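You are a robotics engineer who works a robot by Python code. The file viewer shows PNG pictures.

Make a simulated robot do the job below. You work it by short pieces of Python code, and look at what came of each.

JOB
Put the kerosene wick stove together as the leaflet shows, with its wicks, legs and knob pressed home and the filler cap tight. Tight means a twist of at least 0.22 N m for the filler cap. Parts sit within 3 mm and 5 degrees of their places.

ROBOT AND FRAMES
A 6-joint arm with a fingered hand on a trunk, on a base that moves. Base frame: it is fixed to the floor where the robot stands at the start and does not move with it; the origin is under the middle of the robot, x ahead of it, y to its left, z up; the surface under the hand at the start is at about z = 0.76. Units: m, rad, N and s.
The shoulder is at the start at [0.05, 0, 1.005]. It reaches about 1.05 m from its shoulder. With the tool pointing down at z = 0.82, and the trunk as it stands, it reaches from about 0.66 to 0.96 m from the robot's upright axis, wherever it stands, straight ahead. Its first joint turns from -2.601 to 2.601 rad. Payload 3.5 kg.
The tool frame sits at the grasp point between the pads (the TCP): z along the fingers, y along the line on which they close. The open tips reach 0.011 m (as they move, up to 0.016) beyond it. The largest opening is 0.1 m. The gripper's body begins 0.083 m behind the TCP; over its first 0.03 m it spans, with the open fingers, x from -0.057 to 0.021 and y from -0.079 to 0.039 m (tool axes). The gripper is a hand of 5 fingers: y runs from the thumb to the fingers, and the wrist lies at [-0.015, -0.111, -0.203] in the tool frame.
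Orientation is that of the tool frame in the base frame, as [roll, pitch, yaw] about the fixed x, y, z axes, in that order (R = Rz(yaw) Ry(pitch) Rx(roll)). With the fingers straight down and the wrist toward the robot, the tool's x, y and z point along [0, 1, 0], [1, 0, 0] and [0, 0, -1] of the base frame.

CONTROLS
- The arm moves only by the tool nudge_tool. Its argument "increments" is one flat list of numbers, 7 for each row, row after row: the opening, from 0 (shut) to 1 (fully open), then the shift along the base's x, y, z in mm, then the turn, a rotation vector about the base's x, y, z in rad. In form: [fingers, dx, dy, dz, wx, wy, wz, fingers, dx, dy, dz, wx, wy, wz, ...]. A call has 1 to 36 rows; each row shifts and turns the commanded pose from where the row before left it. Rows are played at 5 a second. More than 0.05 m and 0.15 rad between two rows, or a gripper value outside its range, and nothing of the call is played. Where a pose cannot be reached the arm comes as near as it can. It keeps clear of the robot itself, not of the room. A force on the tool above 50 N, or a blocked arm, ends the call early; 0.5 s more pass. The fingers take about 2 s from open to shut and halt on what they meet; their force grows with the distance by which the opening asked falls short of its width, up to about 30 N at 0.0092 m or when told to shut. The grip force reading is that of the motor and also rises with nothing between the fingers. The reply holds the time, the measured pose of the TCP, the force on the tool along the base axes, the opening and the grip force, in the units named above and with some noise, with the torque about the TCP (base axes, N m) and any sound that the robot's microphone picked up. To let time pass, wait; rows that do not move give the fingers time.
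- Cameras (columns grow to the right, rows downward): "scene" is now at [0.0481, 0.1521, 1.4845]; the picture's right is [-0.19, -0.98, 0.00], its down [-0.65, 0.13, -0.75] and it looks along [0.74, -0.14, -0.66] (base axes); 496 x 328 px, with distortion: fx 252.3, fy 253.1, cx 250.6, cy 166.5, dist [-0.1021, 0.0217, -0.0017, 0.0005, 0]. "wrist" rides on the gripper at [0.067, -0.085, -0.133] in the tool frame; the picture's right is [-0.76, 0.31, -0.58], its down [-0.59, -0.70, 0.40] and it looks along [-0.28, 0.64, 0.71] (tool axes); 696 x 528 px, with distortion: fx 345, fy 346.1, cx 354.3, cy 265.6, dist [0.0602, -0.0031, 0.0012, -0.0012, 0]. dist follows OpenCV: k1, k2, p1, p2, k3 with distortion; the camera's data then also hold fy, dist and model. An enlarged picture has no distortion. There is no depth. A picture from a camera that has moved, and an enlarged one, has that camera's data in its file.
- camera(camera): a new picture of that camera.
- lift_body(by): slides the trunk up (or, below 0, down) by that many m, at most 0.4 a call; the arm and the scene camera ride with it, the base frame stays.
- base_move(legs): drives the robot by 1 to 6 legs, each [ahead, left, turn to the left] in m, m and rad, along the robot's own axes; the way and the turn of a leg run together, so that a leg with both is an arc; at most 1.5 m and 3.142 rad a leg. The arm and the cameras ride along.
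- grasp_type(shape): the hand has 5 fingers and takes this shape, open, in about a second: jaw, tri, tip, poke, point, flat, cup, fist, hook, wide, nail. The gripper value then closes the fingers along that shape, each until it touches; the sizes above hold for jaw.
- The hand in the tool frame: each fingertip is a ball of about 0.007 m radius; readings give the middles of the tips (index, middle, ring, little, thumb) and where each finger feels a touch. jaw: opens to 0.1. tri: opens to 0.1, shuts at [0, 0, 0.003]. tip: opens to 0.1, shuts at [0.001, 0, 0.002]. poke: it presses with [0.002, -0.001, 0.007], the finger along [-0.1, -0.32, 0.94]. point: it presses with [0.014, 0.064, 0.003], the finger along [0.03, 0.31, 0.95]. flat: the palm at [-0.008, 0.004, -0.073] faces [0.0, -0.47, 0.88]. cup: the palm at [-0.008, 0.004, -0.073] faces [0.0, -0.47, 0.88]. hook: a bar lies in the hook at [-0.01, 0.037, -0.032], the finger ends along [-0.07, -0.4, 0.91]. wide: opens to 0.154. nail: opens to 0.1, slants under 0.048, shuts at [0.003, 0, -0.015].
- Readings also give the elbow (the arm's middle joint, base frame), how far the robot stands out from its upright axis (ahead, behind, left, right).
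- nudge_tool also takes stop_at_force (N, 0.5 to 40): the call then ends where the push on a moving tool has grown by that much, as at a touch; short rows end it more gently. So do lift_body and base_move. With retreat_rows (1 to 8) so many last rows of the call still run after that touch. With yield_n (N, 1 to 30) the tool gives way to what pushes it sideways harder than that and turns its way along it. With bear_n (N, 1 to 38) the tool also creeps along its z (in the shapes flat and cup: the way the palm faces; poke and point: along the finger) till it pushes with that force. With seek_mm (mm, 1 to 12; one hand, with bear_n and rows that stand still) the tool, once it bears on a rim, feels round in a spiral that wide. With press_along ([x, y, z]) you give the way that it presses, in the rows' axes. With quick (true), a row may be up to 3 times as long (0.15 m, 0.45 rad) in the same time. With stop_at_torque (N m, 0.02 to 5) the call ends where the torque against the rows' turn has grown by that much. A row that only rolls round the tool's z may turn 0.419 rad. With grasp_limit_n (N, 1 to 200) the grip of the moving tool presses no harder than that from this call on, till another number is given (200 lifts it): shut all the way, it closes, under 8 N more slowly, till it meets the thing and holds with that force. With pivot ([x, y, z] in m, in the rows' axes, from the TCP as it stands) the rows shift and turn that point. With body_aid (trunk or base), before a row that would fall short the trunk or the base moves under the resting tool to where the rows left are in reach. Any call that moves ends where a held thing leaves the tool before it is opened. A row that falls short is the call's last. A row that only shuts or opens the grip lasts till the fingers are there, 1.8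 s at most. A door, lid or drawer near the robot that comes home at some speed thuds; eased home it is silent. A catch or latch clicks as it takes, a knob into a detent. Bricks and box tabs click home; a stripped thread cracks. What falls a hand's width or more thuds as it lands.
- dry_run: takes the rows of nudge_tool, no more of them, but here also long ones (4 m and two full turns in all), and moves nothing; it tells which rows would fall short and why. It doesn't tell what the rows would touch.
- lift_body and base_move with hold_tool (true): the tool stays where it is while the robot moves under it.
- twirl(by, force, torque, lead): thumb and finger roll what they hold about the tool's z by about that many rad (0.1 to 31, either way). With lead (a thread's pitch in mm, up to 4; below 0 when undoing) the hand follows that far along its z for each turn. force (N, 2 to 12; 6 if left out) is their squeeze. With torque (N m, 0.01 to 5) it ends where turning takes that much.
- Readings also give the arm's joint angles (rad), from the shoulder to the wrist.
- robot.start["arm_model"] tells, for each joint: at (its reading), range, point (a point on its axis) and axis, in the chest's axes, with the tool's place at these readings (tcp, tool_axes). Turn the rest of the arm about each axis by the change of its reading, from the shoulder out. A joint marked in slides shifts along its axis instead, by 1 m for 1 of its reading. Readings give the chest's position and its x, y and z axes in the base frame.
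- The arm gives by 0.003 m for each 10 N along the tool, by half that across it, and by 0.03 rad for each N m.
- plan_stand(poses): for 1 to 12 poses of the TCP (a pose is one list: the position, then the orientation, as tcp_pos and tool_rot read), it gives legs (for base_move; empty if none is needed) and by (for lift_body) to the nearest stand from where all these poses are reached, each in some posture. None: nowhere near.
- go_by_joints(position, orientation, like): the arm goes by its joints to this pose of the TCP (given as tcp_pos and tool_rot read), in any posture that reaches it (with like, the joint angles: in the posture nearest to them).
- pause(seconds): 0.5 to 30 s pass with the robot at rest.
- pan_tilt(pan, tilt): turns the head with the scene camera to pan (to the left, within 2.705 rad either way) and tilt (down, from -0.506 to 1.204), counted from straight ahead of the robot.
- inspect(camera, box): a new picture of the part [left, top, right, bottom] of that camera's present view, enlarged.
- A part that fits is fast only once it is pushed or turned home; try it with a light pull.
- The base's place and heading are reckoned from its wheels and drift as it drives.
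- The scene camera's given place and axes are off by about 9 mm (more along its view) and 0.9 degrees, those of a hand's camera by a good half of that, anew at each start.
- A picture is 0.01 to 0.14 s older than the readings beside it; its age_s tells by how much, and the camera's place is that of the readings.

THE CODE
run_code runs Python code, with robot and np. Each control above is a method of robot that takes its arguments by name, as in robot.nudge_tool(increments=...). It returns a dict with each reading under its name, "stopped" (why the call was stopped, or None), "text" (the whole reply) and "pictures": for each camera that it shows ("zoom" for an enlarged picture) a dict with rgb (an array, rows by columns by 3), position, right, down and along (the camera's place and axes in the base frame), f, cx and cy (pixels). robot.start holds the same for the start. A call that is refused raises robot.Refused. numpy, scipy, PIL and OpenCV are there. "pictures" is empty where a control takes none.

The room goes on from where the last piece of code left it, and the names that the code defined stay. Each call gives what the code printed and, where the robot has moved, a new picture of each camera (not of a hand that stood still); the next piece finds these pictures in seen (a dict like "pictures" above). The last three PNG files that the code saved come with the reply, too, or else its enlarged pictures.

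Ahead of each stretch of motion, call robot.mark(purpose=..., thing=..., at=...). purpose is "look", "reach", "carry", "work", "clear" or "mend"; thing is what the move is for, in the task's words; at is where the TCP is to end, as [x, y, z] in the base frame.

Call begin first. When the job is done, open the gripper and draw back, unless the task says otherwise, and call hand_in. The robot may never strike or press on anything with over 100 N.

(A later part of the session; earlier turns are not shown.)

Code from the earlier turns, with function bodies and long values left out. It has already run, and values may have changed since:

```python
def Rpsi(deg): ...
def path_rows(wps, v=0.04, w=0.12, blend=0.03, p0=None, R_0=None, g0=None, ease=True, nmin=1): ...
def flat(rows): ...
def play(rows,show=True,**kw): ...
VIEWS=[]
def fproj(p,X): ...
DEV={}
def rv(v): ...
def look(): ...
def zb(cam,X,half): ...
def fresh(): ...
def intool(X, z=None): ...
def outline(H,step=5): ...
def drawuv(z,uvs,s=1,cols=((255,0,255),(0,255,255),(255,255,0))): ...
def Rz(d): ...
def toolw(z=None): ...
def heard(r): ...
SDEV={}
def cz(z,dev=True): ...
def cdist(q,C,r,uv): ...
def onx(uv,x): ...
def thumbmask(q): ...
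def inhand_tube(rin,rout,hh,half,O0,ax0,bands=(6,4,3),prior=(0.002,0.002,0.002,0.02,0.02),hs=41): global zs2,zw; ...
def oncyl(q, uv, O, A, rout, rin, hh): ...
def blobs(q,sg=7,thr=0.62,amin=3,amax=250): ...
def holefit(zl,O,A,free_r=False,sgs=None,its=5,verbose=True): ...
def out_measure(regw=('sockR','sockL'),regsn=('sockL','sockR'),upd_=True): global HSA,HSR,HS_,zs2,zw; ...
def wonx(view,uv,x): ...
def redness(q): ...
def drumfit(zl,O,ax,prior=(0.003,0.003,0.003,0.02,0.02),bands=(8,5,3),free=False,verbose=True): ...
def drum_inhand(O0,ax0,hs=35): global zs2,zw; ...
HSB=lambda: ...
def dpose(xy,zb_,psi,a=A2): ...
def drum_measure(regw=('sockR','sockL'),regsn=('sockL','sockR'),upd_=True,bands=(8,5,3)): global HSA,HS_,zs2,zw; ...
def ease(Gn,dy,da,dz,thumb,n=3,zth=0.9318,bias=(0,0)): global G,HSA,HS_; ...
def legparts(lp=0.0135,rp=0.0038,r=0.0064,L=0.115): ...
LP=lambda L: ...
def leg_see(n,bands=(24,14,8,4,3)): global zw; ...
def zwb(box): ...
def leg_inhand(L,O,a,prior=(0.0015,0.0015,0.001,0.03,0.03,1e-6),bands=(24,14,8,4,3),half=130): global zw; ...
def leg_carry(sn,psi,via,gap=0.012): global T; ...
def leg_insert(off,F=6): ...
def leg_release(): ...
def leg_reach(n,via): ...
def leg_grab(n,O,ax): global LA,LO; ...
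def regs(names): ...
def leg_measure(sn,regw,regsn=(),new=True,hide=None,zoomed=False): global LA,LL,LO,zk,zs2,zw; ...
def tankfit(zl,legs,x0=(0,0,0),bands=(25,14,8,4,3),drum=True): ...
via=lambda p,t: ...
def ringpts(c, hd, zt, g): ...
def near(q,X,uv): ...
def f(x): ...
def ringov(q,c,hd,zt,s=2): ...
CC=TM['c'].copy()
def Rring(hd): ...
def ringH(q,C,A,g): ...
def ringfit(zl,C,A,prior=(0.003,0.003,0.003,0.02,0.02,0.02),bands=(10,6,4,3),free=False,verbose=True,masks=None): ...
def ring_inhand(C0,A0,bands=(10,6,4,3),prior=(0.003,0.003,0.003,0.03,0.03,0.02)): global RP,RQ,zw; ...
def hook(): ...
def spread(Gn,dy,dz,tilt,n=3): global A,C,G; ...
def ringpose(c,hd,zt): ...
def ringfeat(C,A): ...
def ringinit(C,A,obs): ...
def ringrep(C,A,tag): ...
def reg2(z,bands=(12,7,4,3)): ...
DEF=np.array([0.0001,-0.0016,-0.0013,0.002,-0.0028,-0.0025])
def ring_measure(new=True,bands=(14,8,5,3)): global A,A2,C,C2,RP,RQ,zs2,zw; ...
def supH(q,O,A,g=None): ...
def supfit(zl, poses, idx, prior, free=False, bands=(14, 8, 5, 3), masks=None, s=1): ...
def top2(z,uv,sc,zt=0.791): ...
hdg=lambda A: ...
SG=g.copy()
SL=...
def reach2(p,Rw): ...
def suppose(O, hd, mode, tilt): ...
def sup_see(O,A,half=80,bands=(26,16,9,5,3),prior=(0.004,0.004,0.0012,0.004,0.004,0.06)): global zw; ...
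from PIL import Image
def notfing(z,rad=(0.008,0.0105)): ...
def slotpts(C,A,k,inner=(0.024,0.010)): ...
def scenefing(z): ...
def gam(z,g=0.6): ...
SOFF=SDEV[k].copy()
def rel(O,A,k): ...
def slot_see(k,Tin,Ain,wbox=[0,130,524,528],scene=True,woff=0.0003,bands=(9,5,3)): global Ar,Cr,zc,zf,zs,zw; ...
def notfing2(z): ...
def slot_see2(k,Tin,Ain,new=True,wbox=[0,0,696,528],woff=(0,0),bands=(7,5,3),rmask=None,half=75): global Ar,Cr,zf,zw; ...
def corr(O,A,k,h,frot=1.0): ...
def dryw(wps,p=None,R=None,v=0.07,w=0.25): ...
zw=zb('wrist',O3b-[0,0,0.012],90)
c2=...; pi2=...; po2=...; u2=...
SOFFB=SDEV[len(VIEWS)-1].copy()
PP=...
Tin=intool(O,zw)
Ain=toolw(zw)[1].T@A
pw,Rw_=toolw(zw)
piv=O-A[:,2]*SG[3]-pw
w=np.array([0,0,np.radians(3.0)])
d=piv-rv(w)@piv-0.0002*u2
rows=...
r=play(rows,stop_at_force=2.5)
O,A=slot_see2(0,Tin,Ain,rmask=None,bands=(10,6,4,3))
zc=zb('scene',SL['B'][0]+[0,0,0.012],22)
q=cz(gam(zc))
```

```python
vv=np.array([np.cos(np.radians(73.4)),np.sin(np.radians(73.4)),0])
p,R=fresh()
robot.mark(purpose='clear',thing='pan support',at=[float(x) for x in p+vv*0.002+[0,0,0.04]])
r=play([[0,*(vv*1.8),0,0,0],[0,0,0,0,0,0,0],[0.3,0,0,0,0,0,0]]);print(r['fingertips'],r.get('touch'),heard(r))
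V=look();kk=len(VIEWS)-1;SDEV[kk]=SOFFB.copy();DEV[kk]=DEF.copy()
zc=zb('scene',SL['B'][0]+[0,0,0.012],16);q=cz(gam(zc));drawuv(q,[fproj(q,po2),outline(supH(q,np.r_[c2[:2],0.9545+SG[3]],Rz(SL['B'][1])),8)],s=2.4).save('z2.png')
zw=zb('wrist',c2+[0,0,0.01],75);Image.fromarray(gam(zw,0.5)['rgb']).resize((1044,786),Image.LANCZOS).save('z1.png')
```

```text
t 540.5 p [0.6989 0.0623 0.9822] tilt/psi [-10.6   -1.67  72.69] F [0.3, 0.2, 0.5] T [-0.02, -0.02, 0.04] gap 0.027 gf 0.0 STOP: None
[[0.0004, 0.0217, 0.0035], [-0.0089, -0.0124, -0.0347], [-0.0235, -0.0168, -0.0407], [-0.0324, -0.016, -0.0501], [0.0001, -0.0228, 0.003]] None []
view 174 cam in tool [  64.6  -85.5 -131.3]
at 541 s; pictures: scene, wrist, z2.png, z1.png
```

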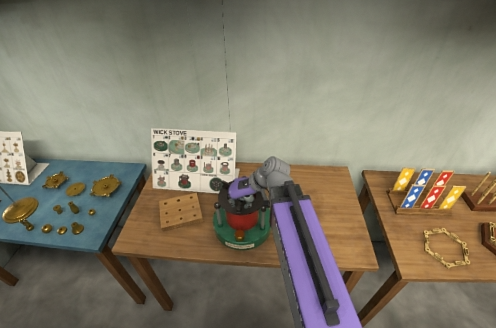

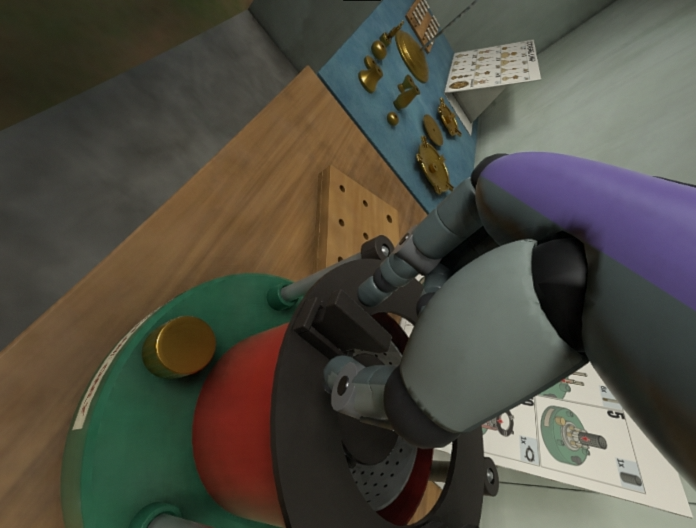

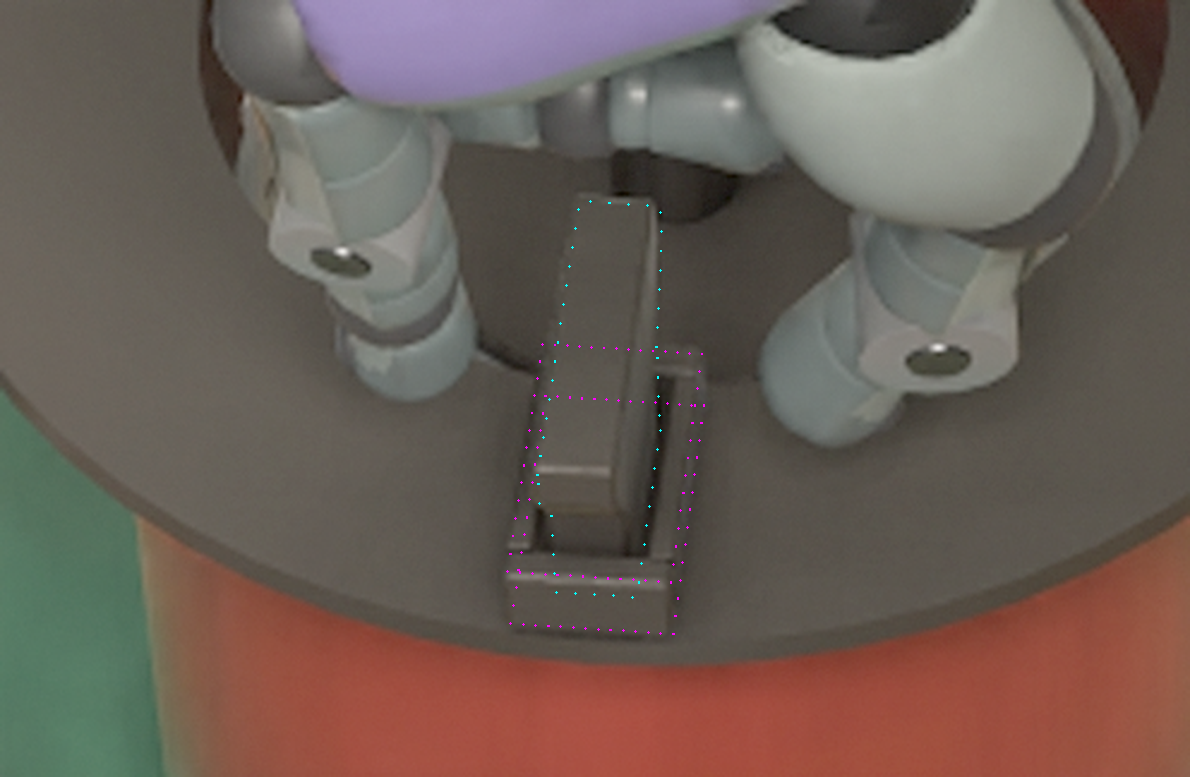

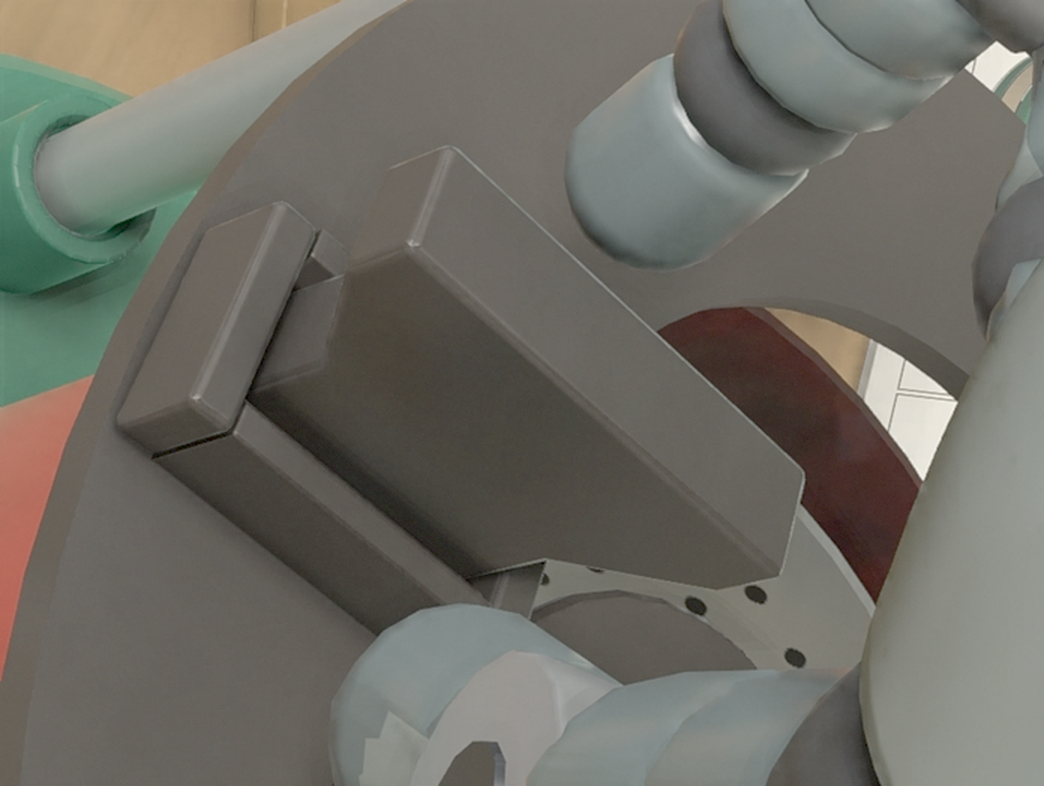

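```python
p,R=fresh()
pe=np.array([0.76,-0.27,1.05]);Re=Rpsi(45)@rv([0,-0.2,0])
wps=[(p+[0,0,0.05],R,0.32),(pe,Re,1.0)]
rows=path_rows(wps,0.04,0.12,0.025,p0=p,R_0=R)+[[1,0,0,0,0,0,0]]
t_=robot.dry_run(increments=flat(rows))['text'];print(t_[:200])
if t_.startswith('every row'):
    robot.mark(purpose='clear',thing='stove',at=[float(x) for x in pe])
    r=play(rows);print(heard(r))
    V=look();kk=len(VIEWS)-1;SDEV[kk]=SOFF.copy();DEV[kk]=DEF.copy()
    zc=zb('scene',np.r_[CC[:2],0.955],40);q=cz(gam(zc))
    drawuv(q,[np.vstack([outline(supH(q,np.r_[SL[n][0][:2],0.9545+SG[3]],Rz(SL[n][1])),5) for n in 'ABC'])],s=2.8).save('z1.png')
    za=zb('scene',np.r_[CC[:2],0.86],70);Image.fromarray(gam(za,0.75)['rgb']).resize((1488,972),Image.LANCZOS).save('z2.png')
```

```text
every row is in reach
fingertips at the last pose, as now bent (base frame): [[0.775, -0.255, 1.048], [0.752, -0.28, 1.087], [0.757, -0.292, 1.096], [0.764, -0.297, 1.107], [0.744, -0.286, 1.048]]
t 544.3 p [ 0.7585 -0.2718  1.0514] tilt/psi [-11.63  -0.15  45.08] F [-0.7, -0.2, 0.0] T [0.03, 0.0, -0.02] gap 0.0993 gf 0.2 STOP: None
[]
view 175 cam in tool [  66.2  -84.7 -131.6]
at 544 s; pictures: scene, wrist, z1.png, z2.png
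```

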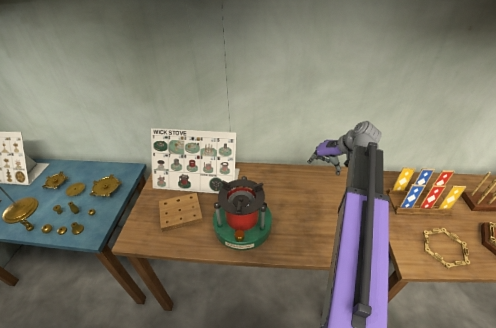

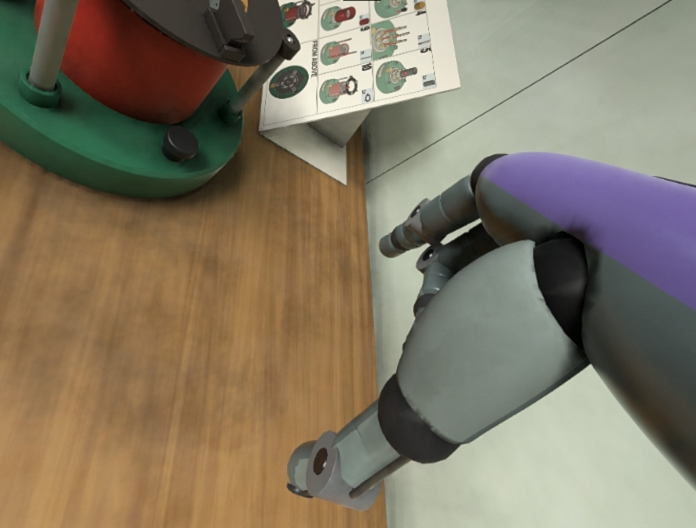

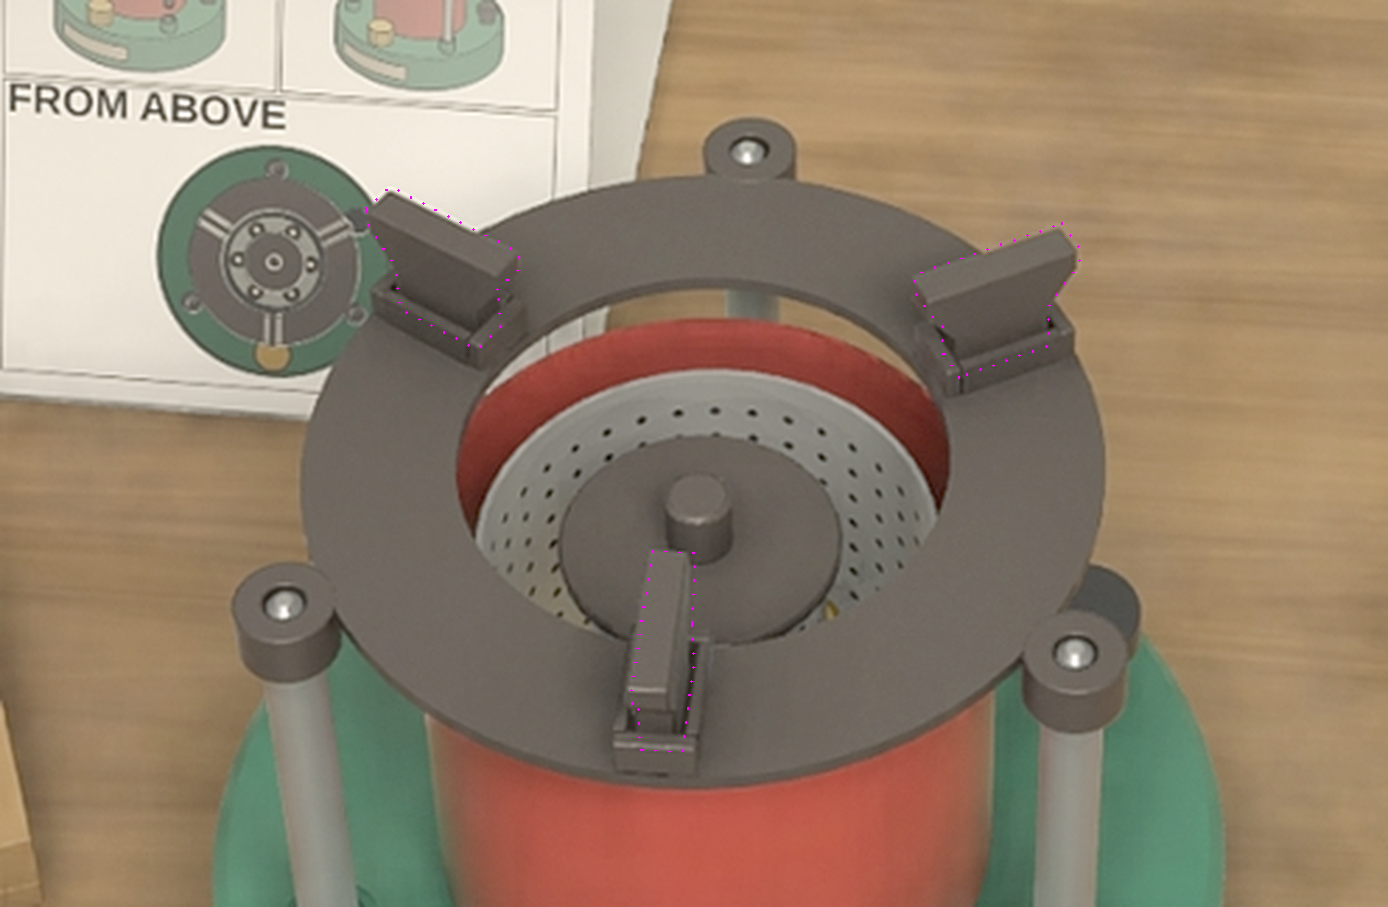

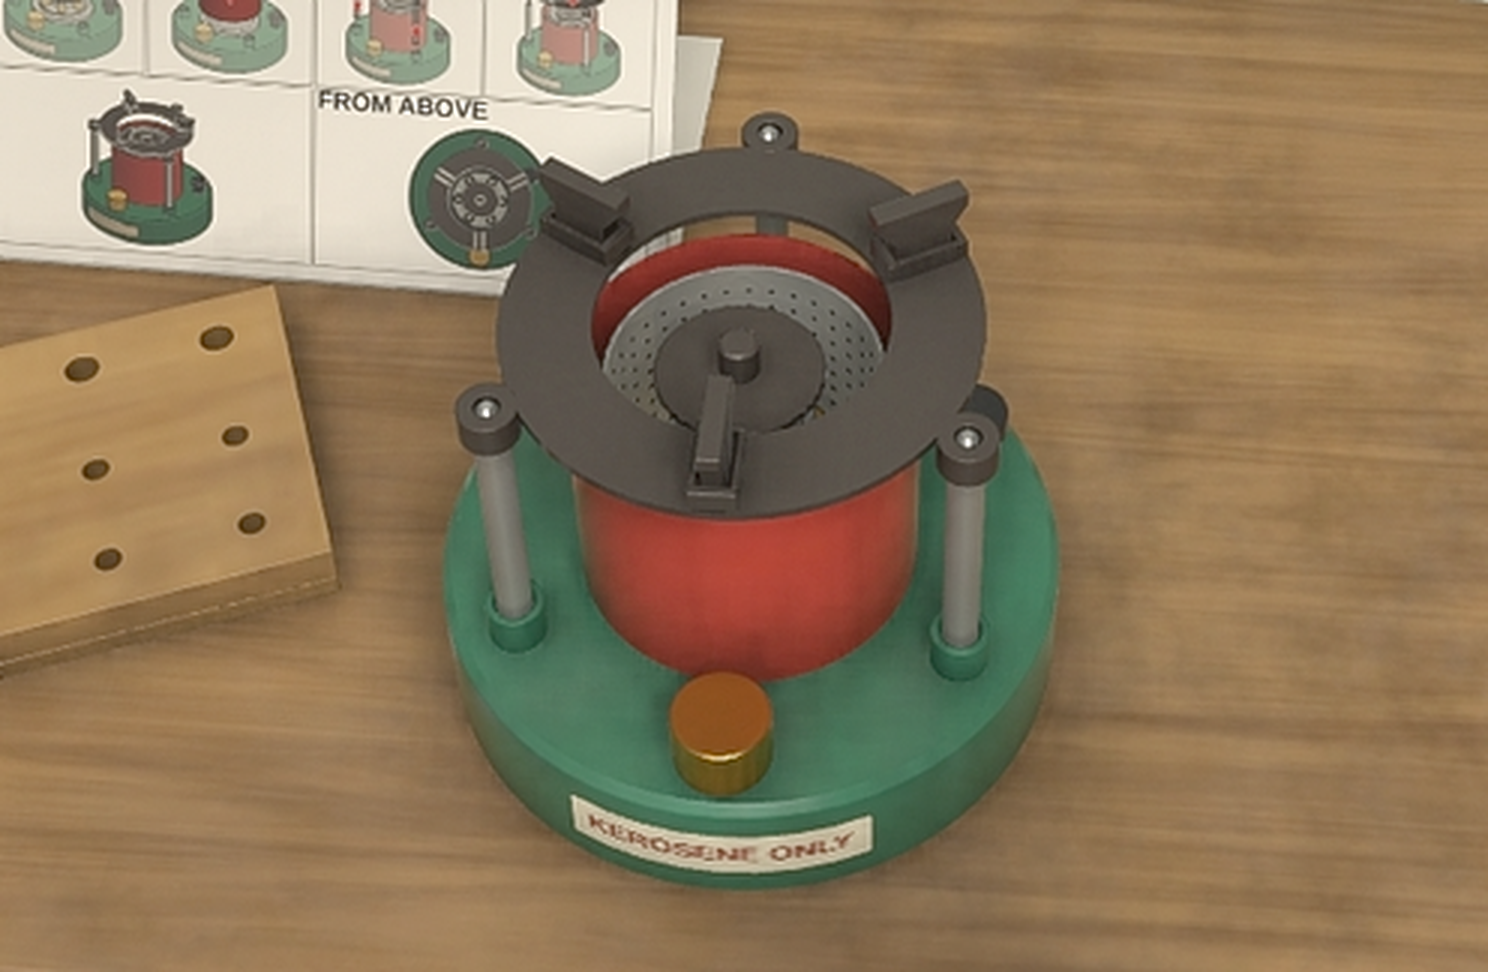

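```python
z=robot.inspect(camera='scene',box=[105,115,385,300])['pictures']['zoom'];Image.fromarray(z['rgb']).resize((1488,983),Image.LANCZOS).save('z1.png')
ims=[]
for b in ([148,126,196,160],[192,128,240,162],[148,160,196,194],[192,160,240,194]):
    ims.append(Image.fromarray(robot.inspect(camera='scene',box=b)['pictures']['zoom']['rgb']).resize((864,612),Image.LANCZOS))
S=Image.new('RGB',(1728,1224))
for i,im in enumerate(ims): S.paste(im,((i%2)*864,(i//2)*612))
S.save('z2.png')
Image.fromarray(robot.start['pictures']['scene']['rgb']).resize((1240,820),Image.LANCZOS).save('z3.png')
```

```text
at 544 s; pictures: z1.png, z2.png, z3.png
```

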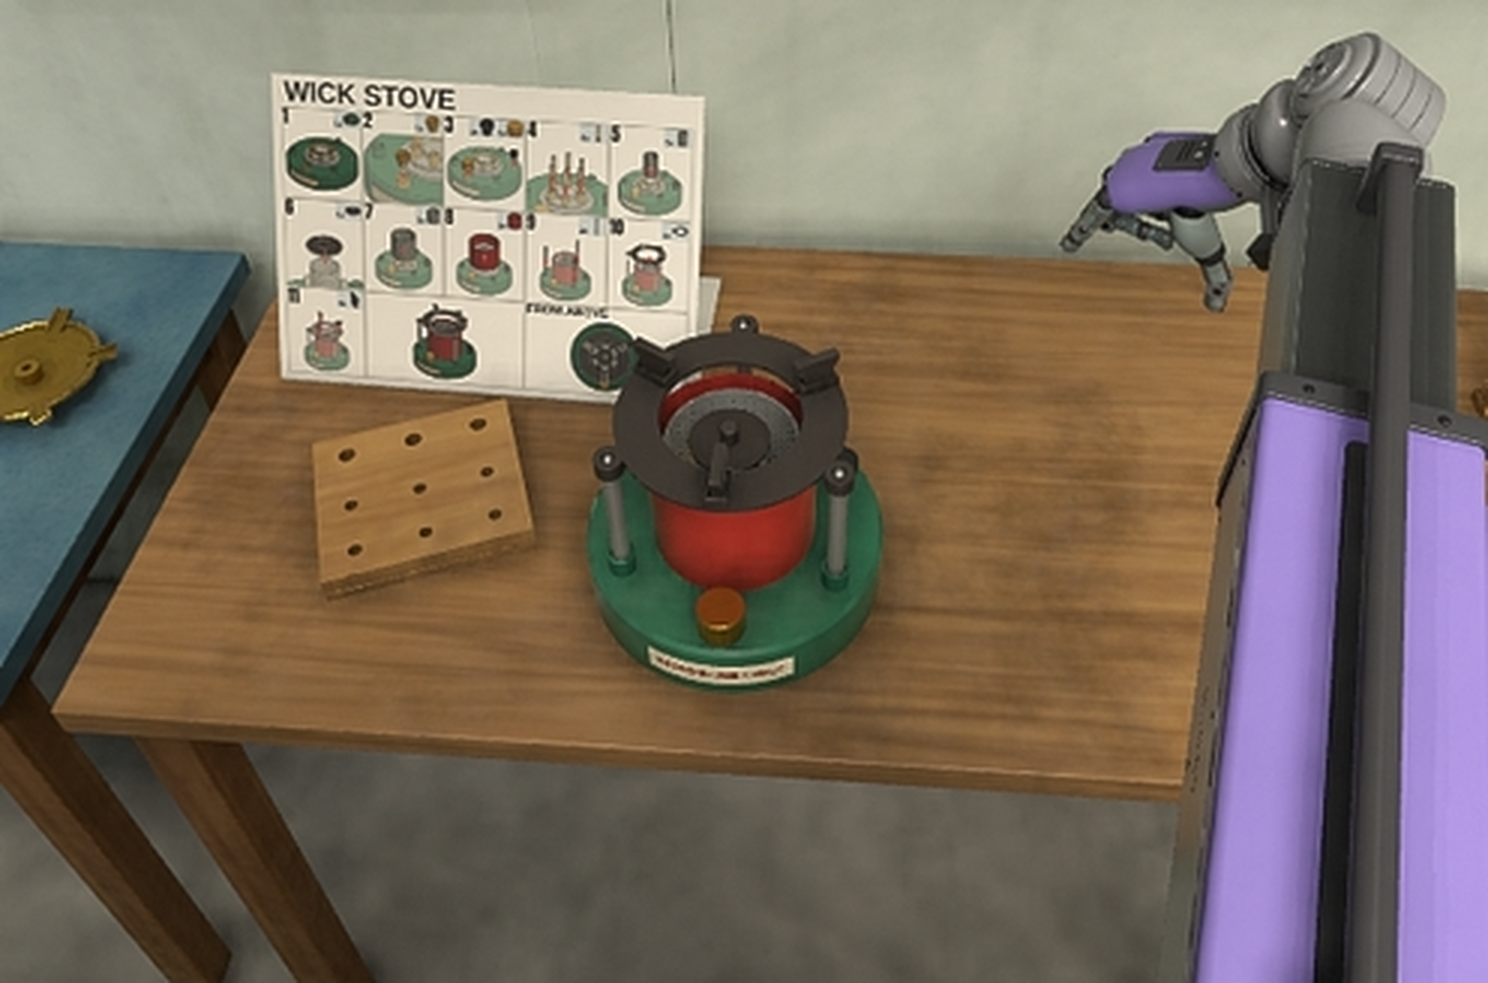

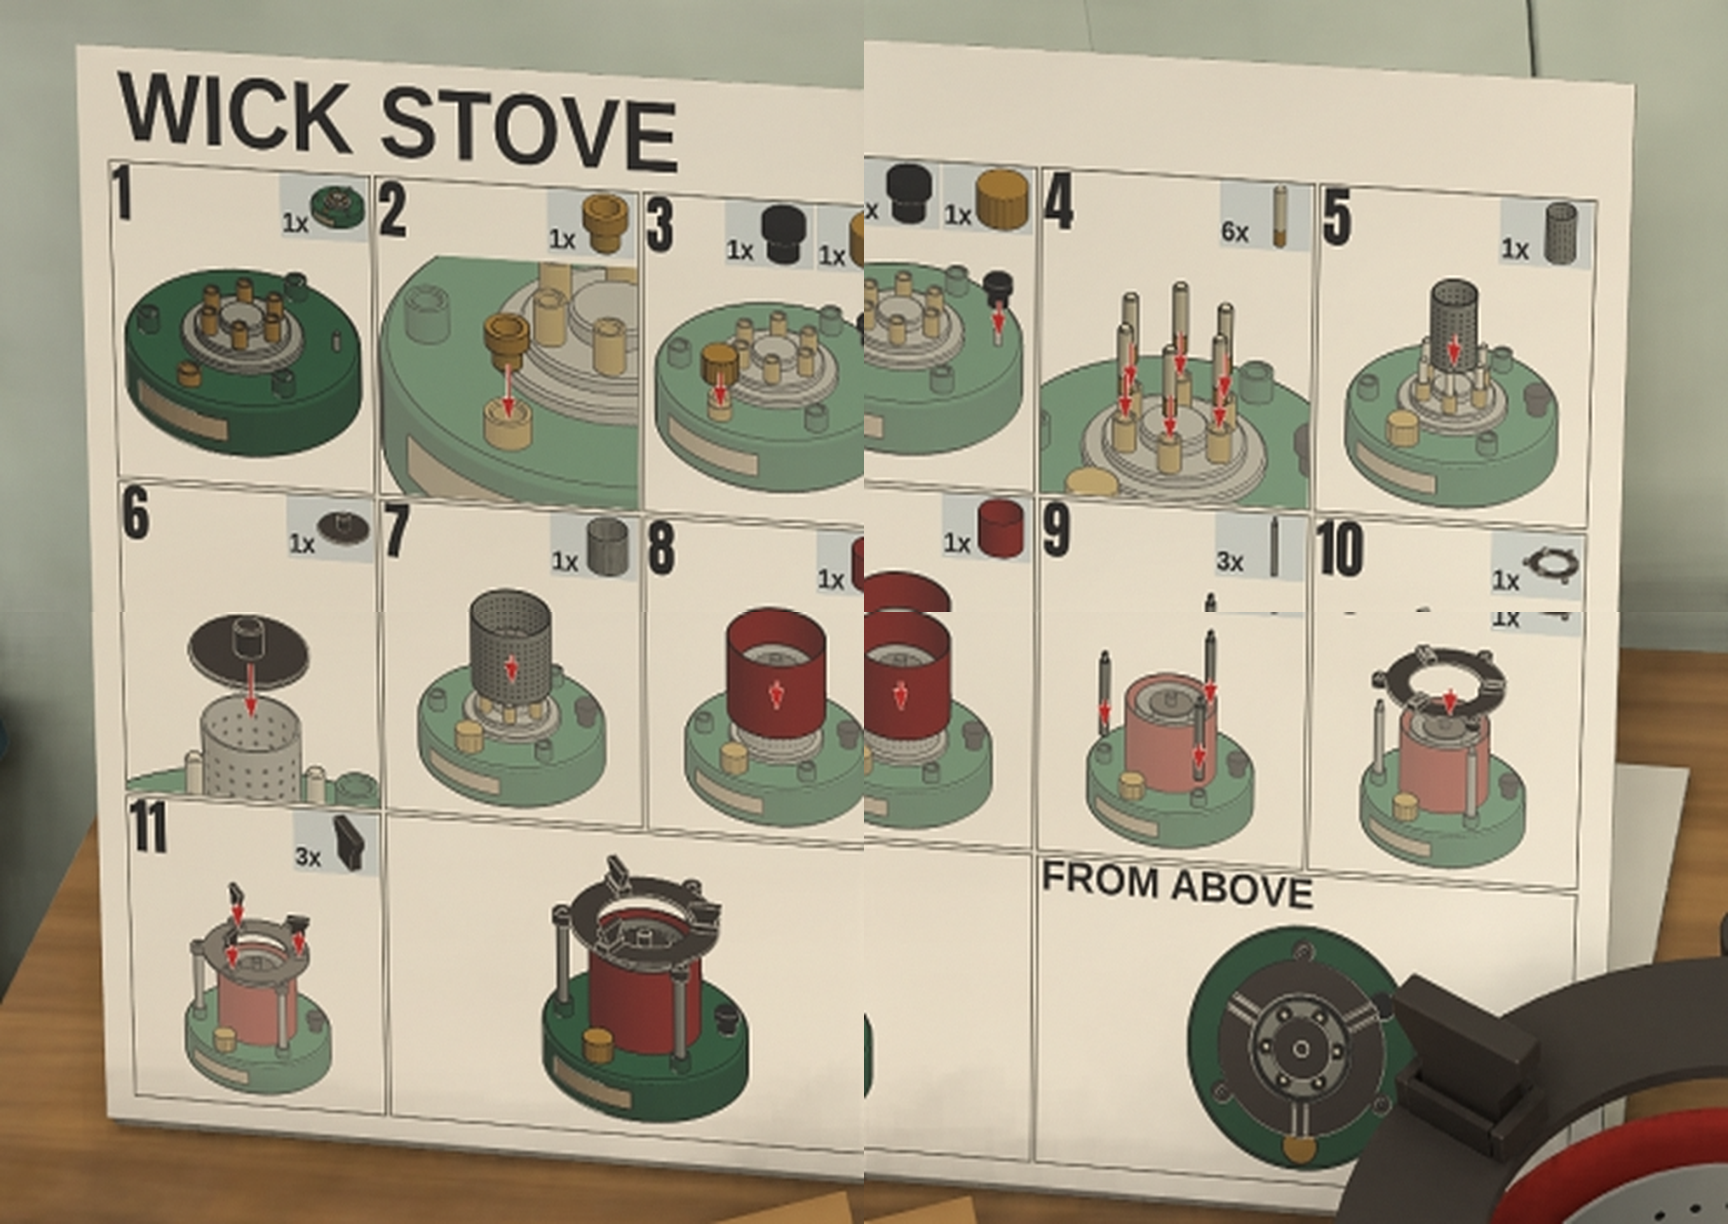

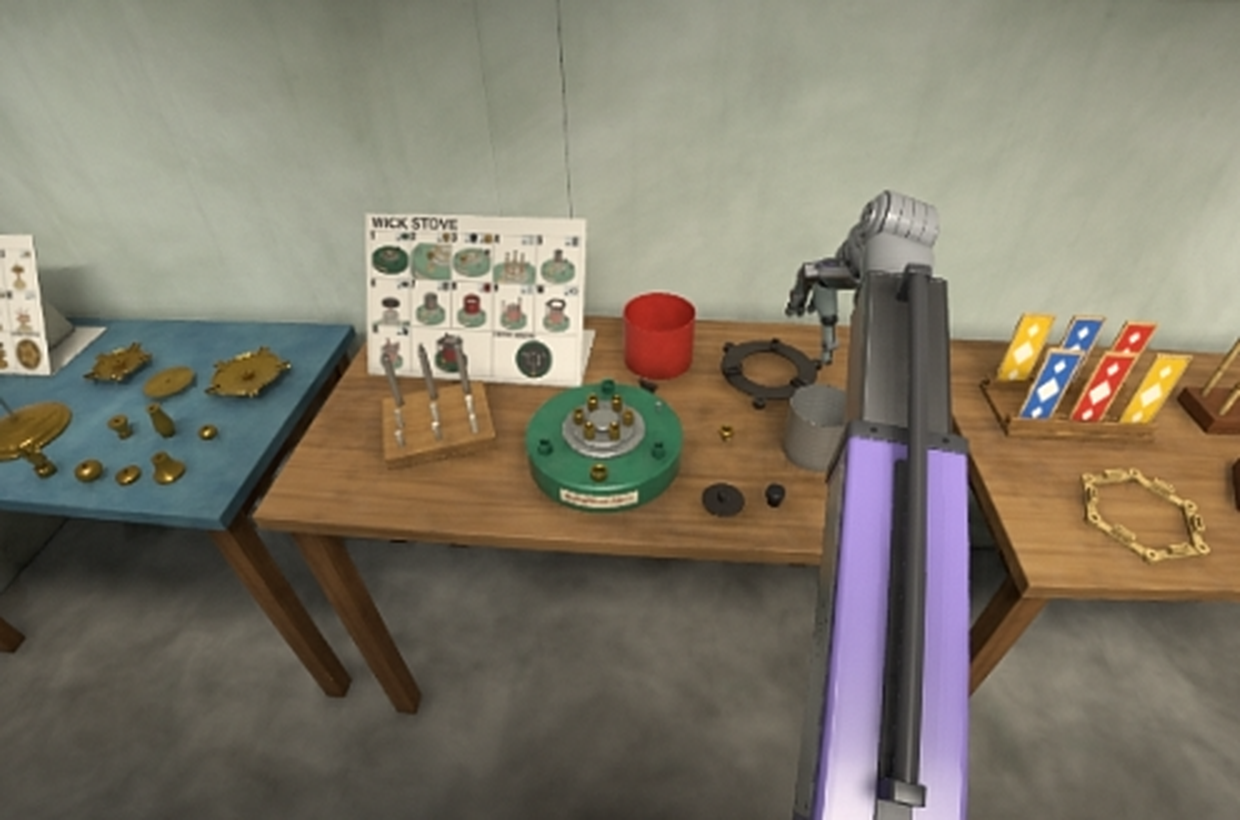

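Request:
hand_in()

```text
Handed in.
```

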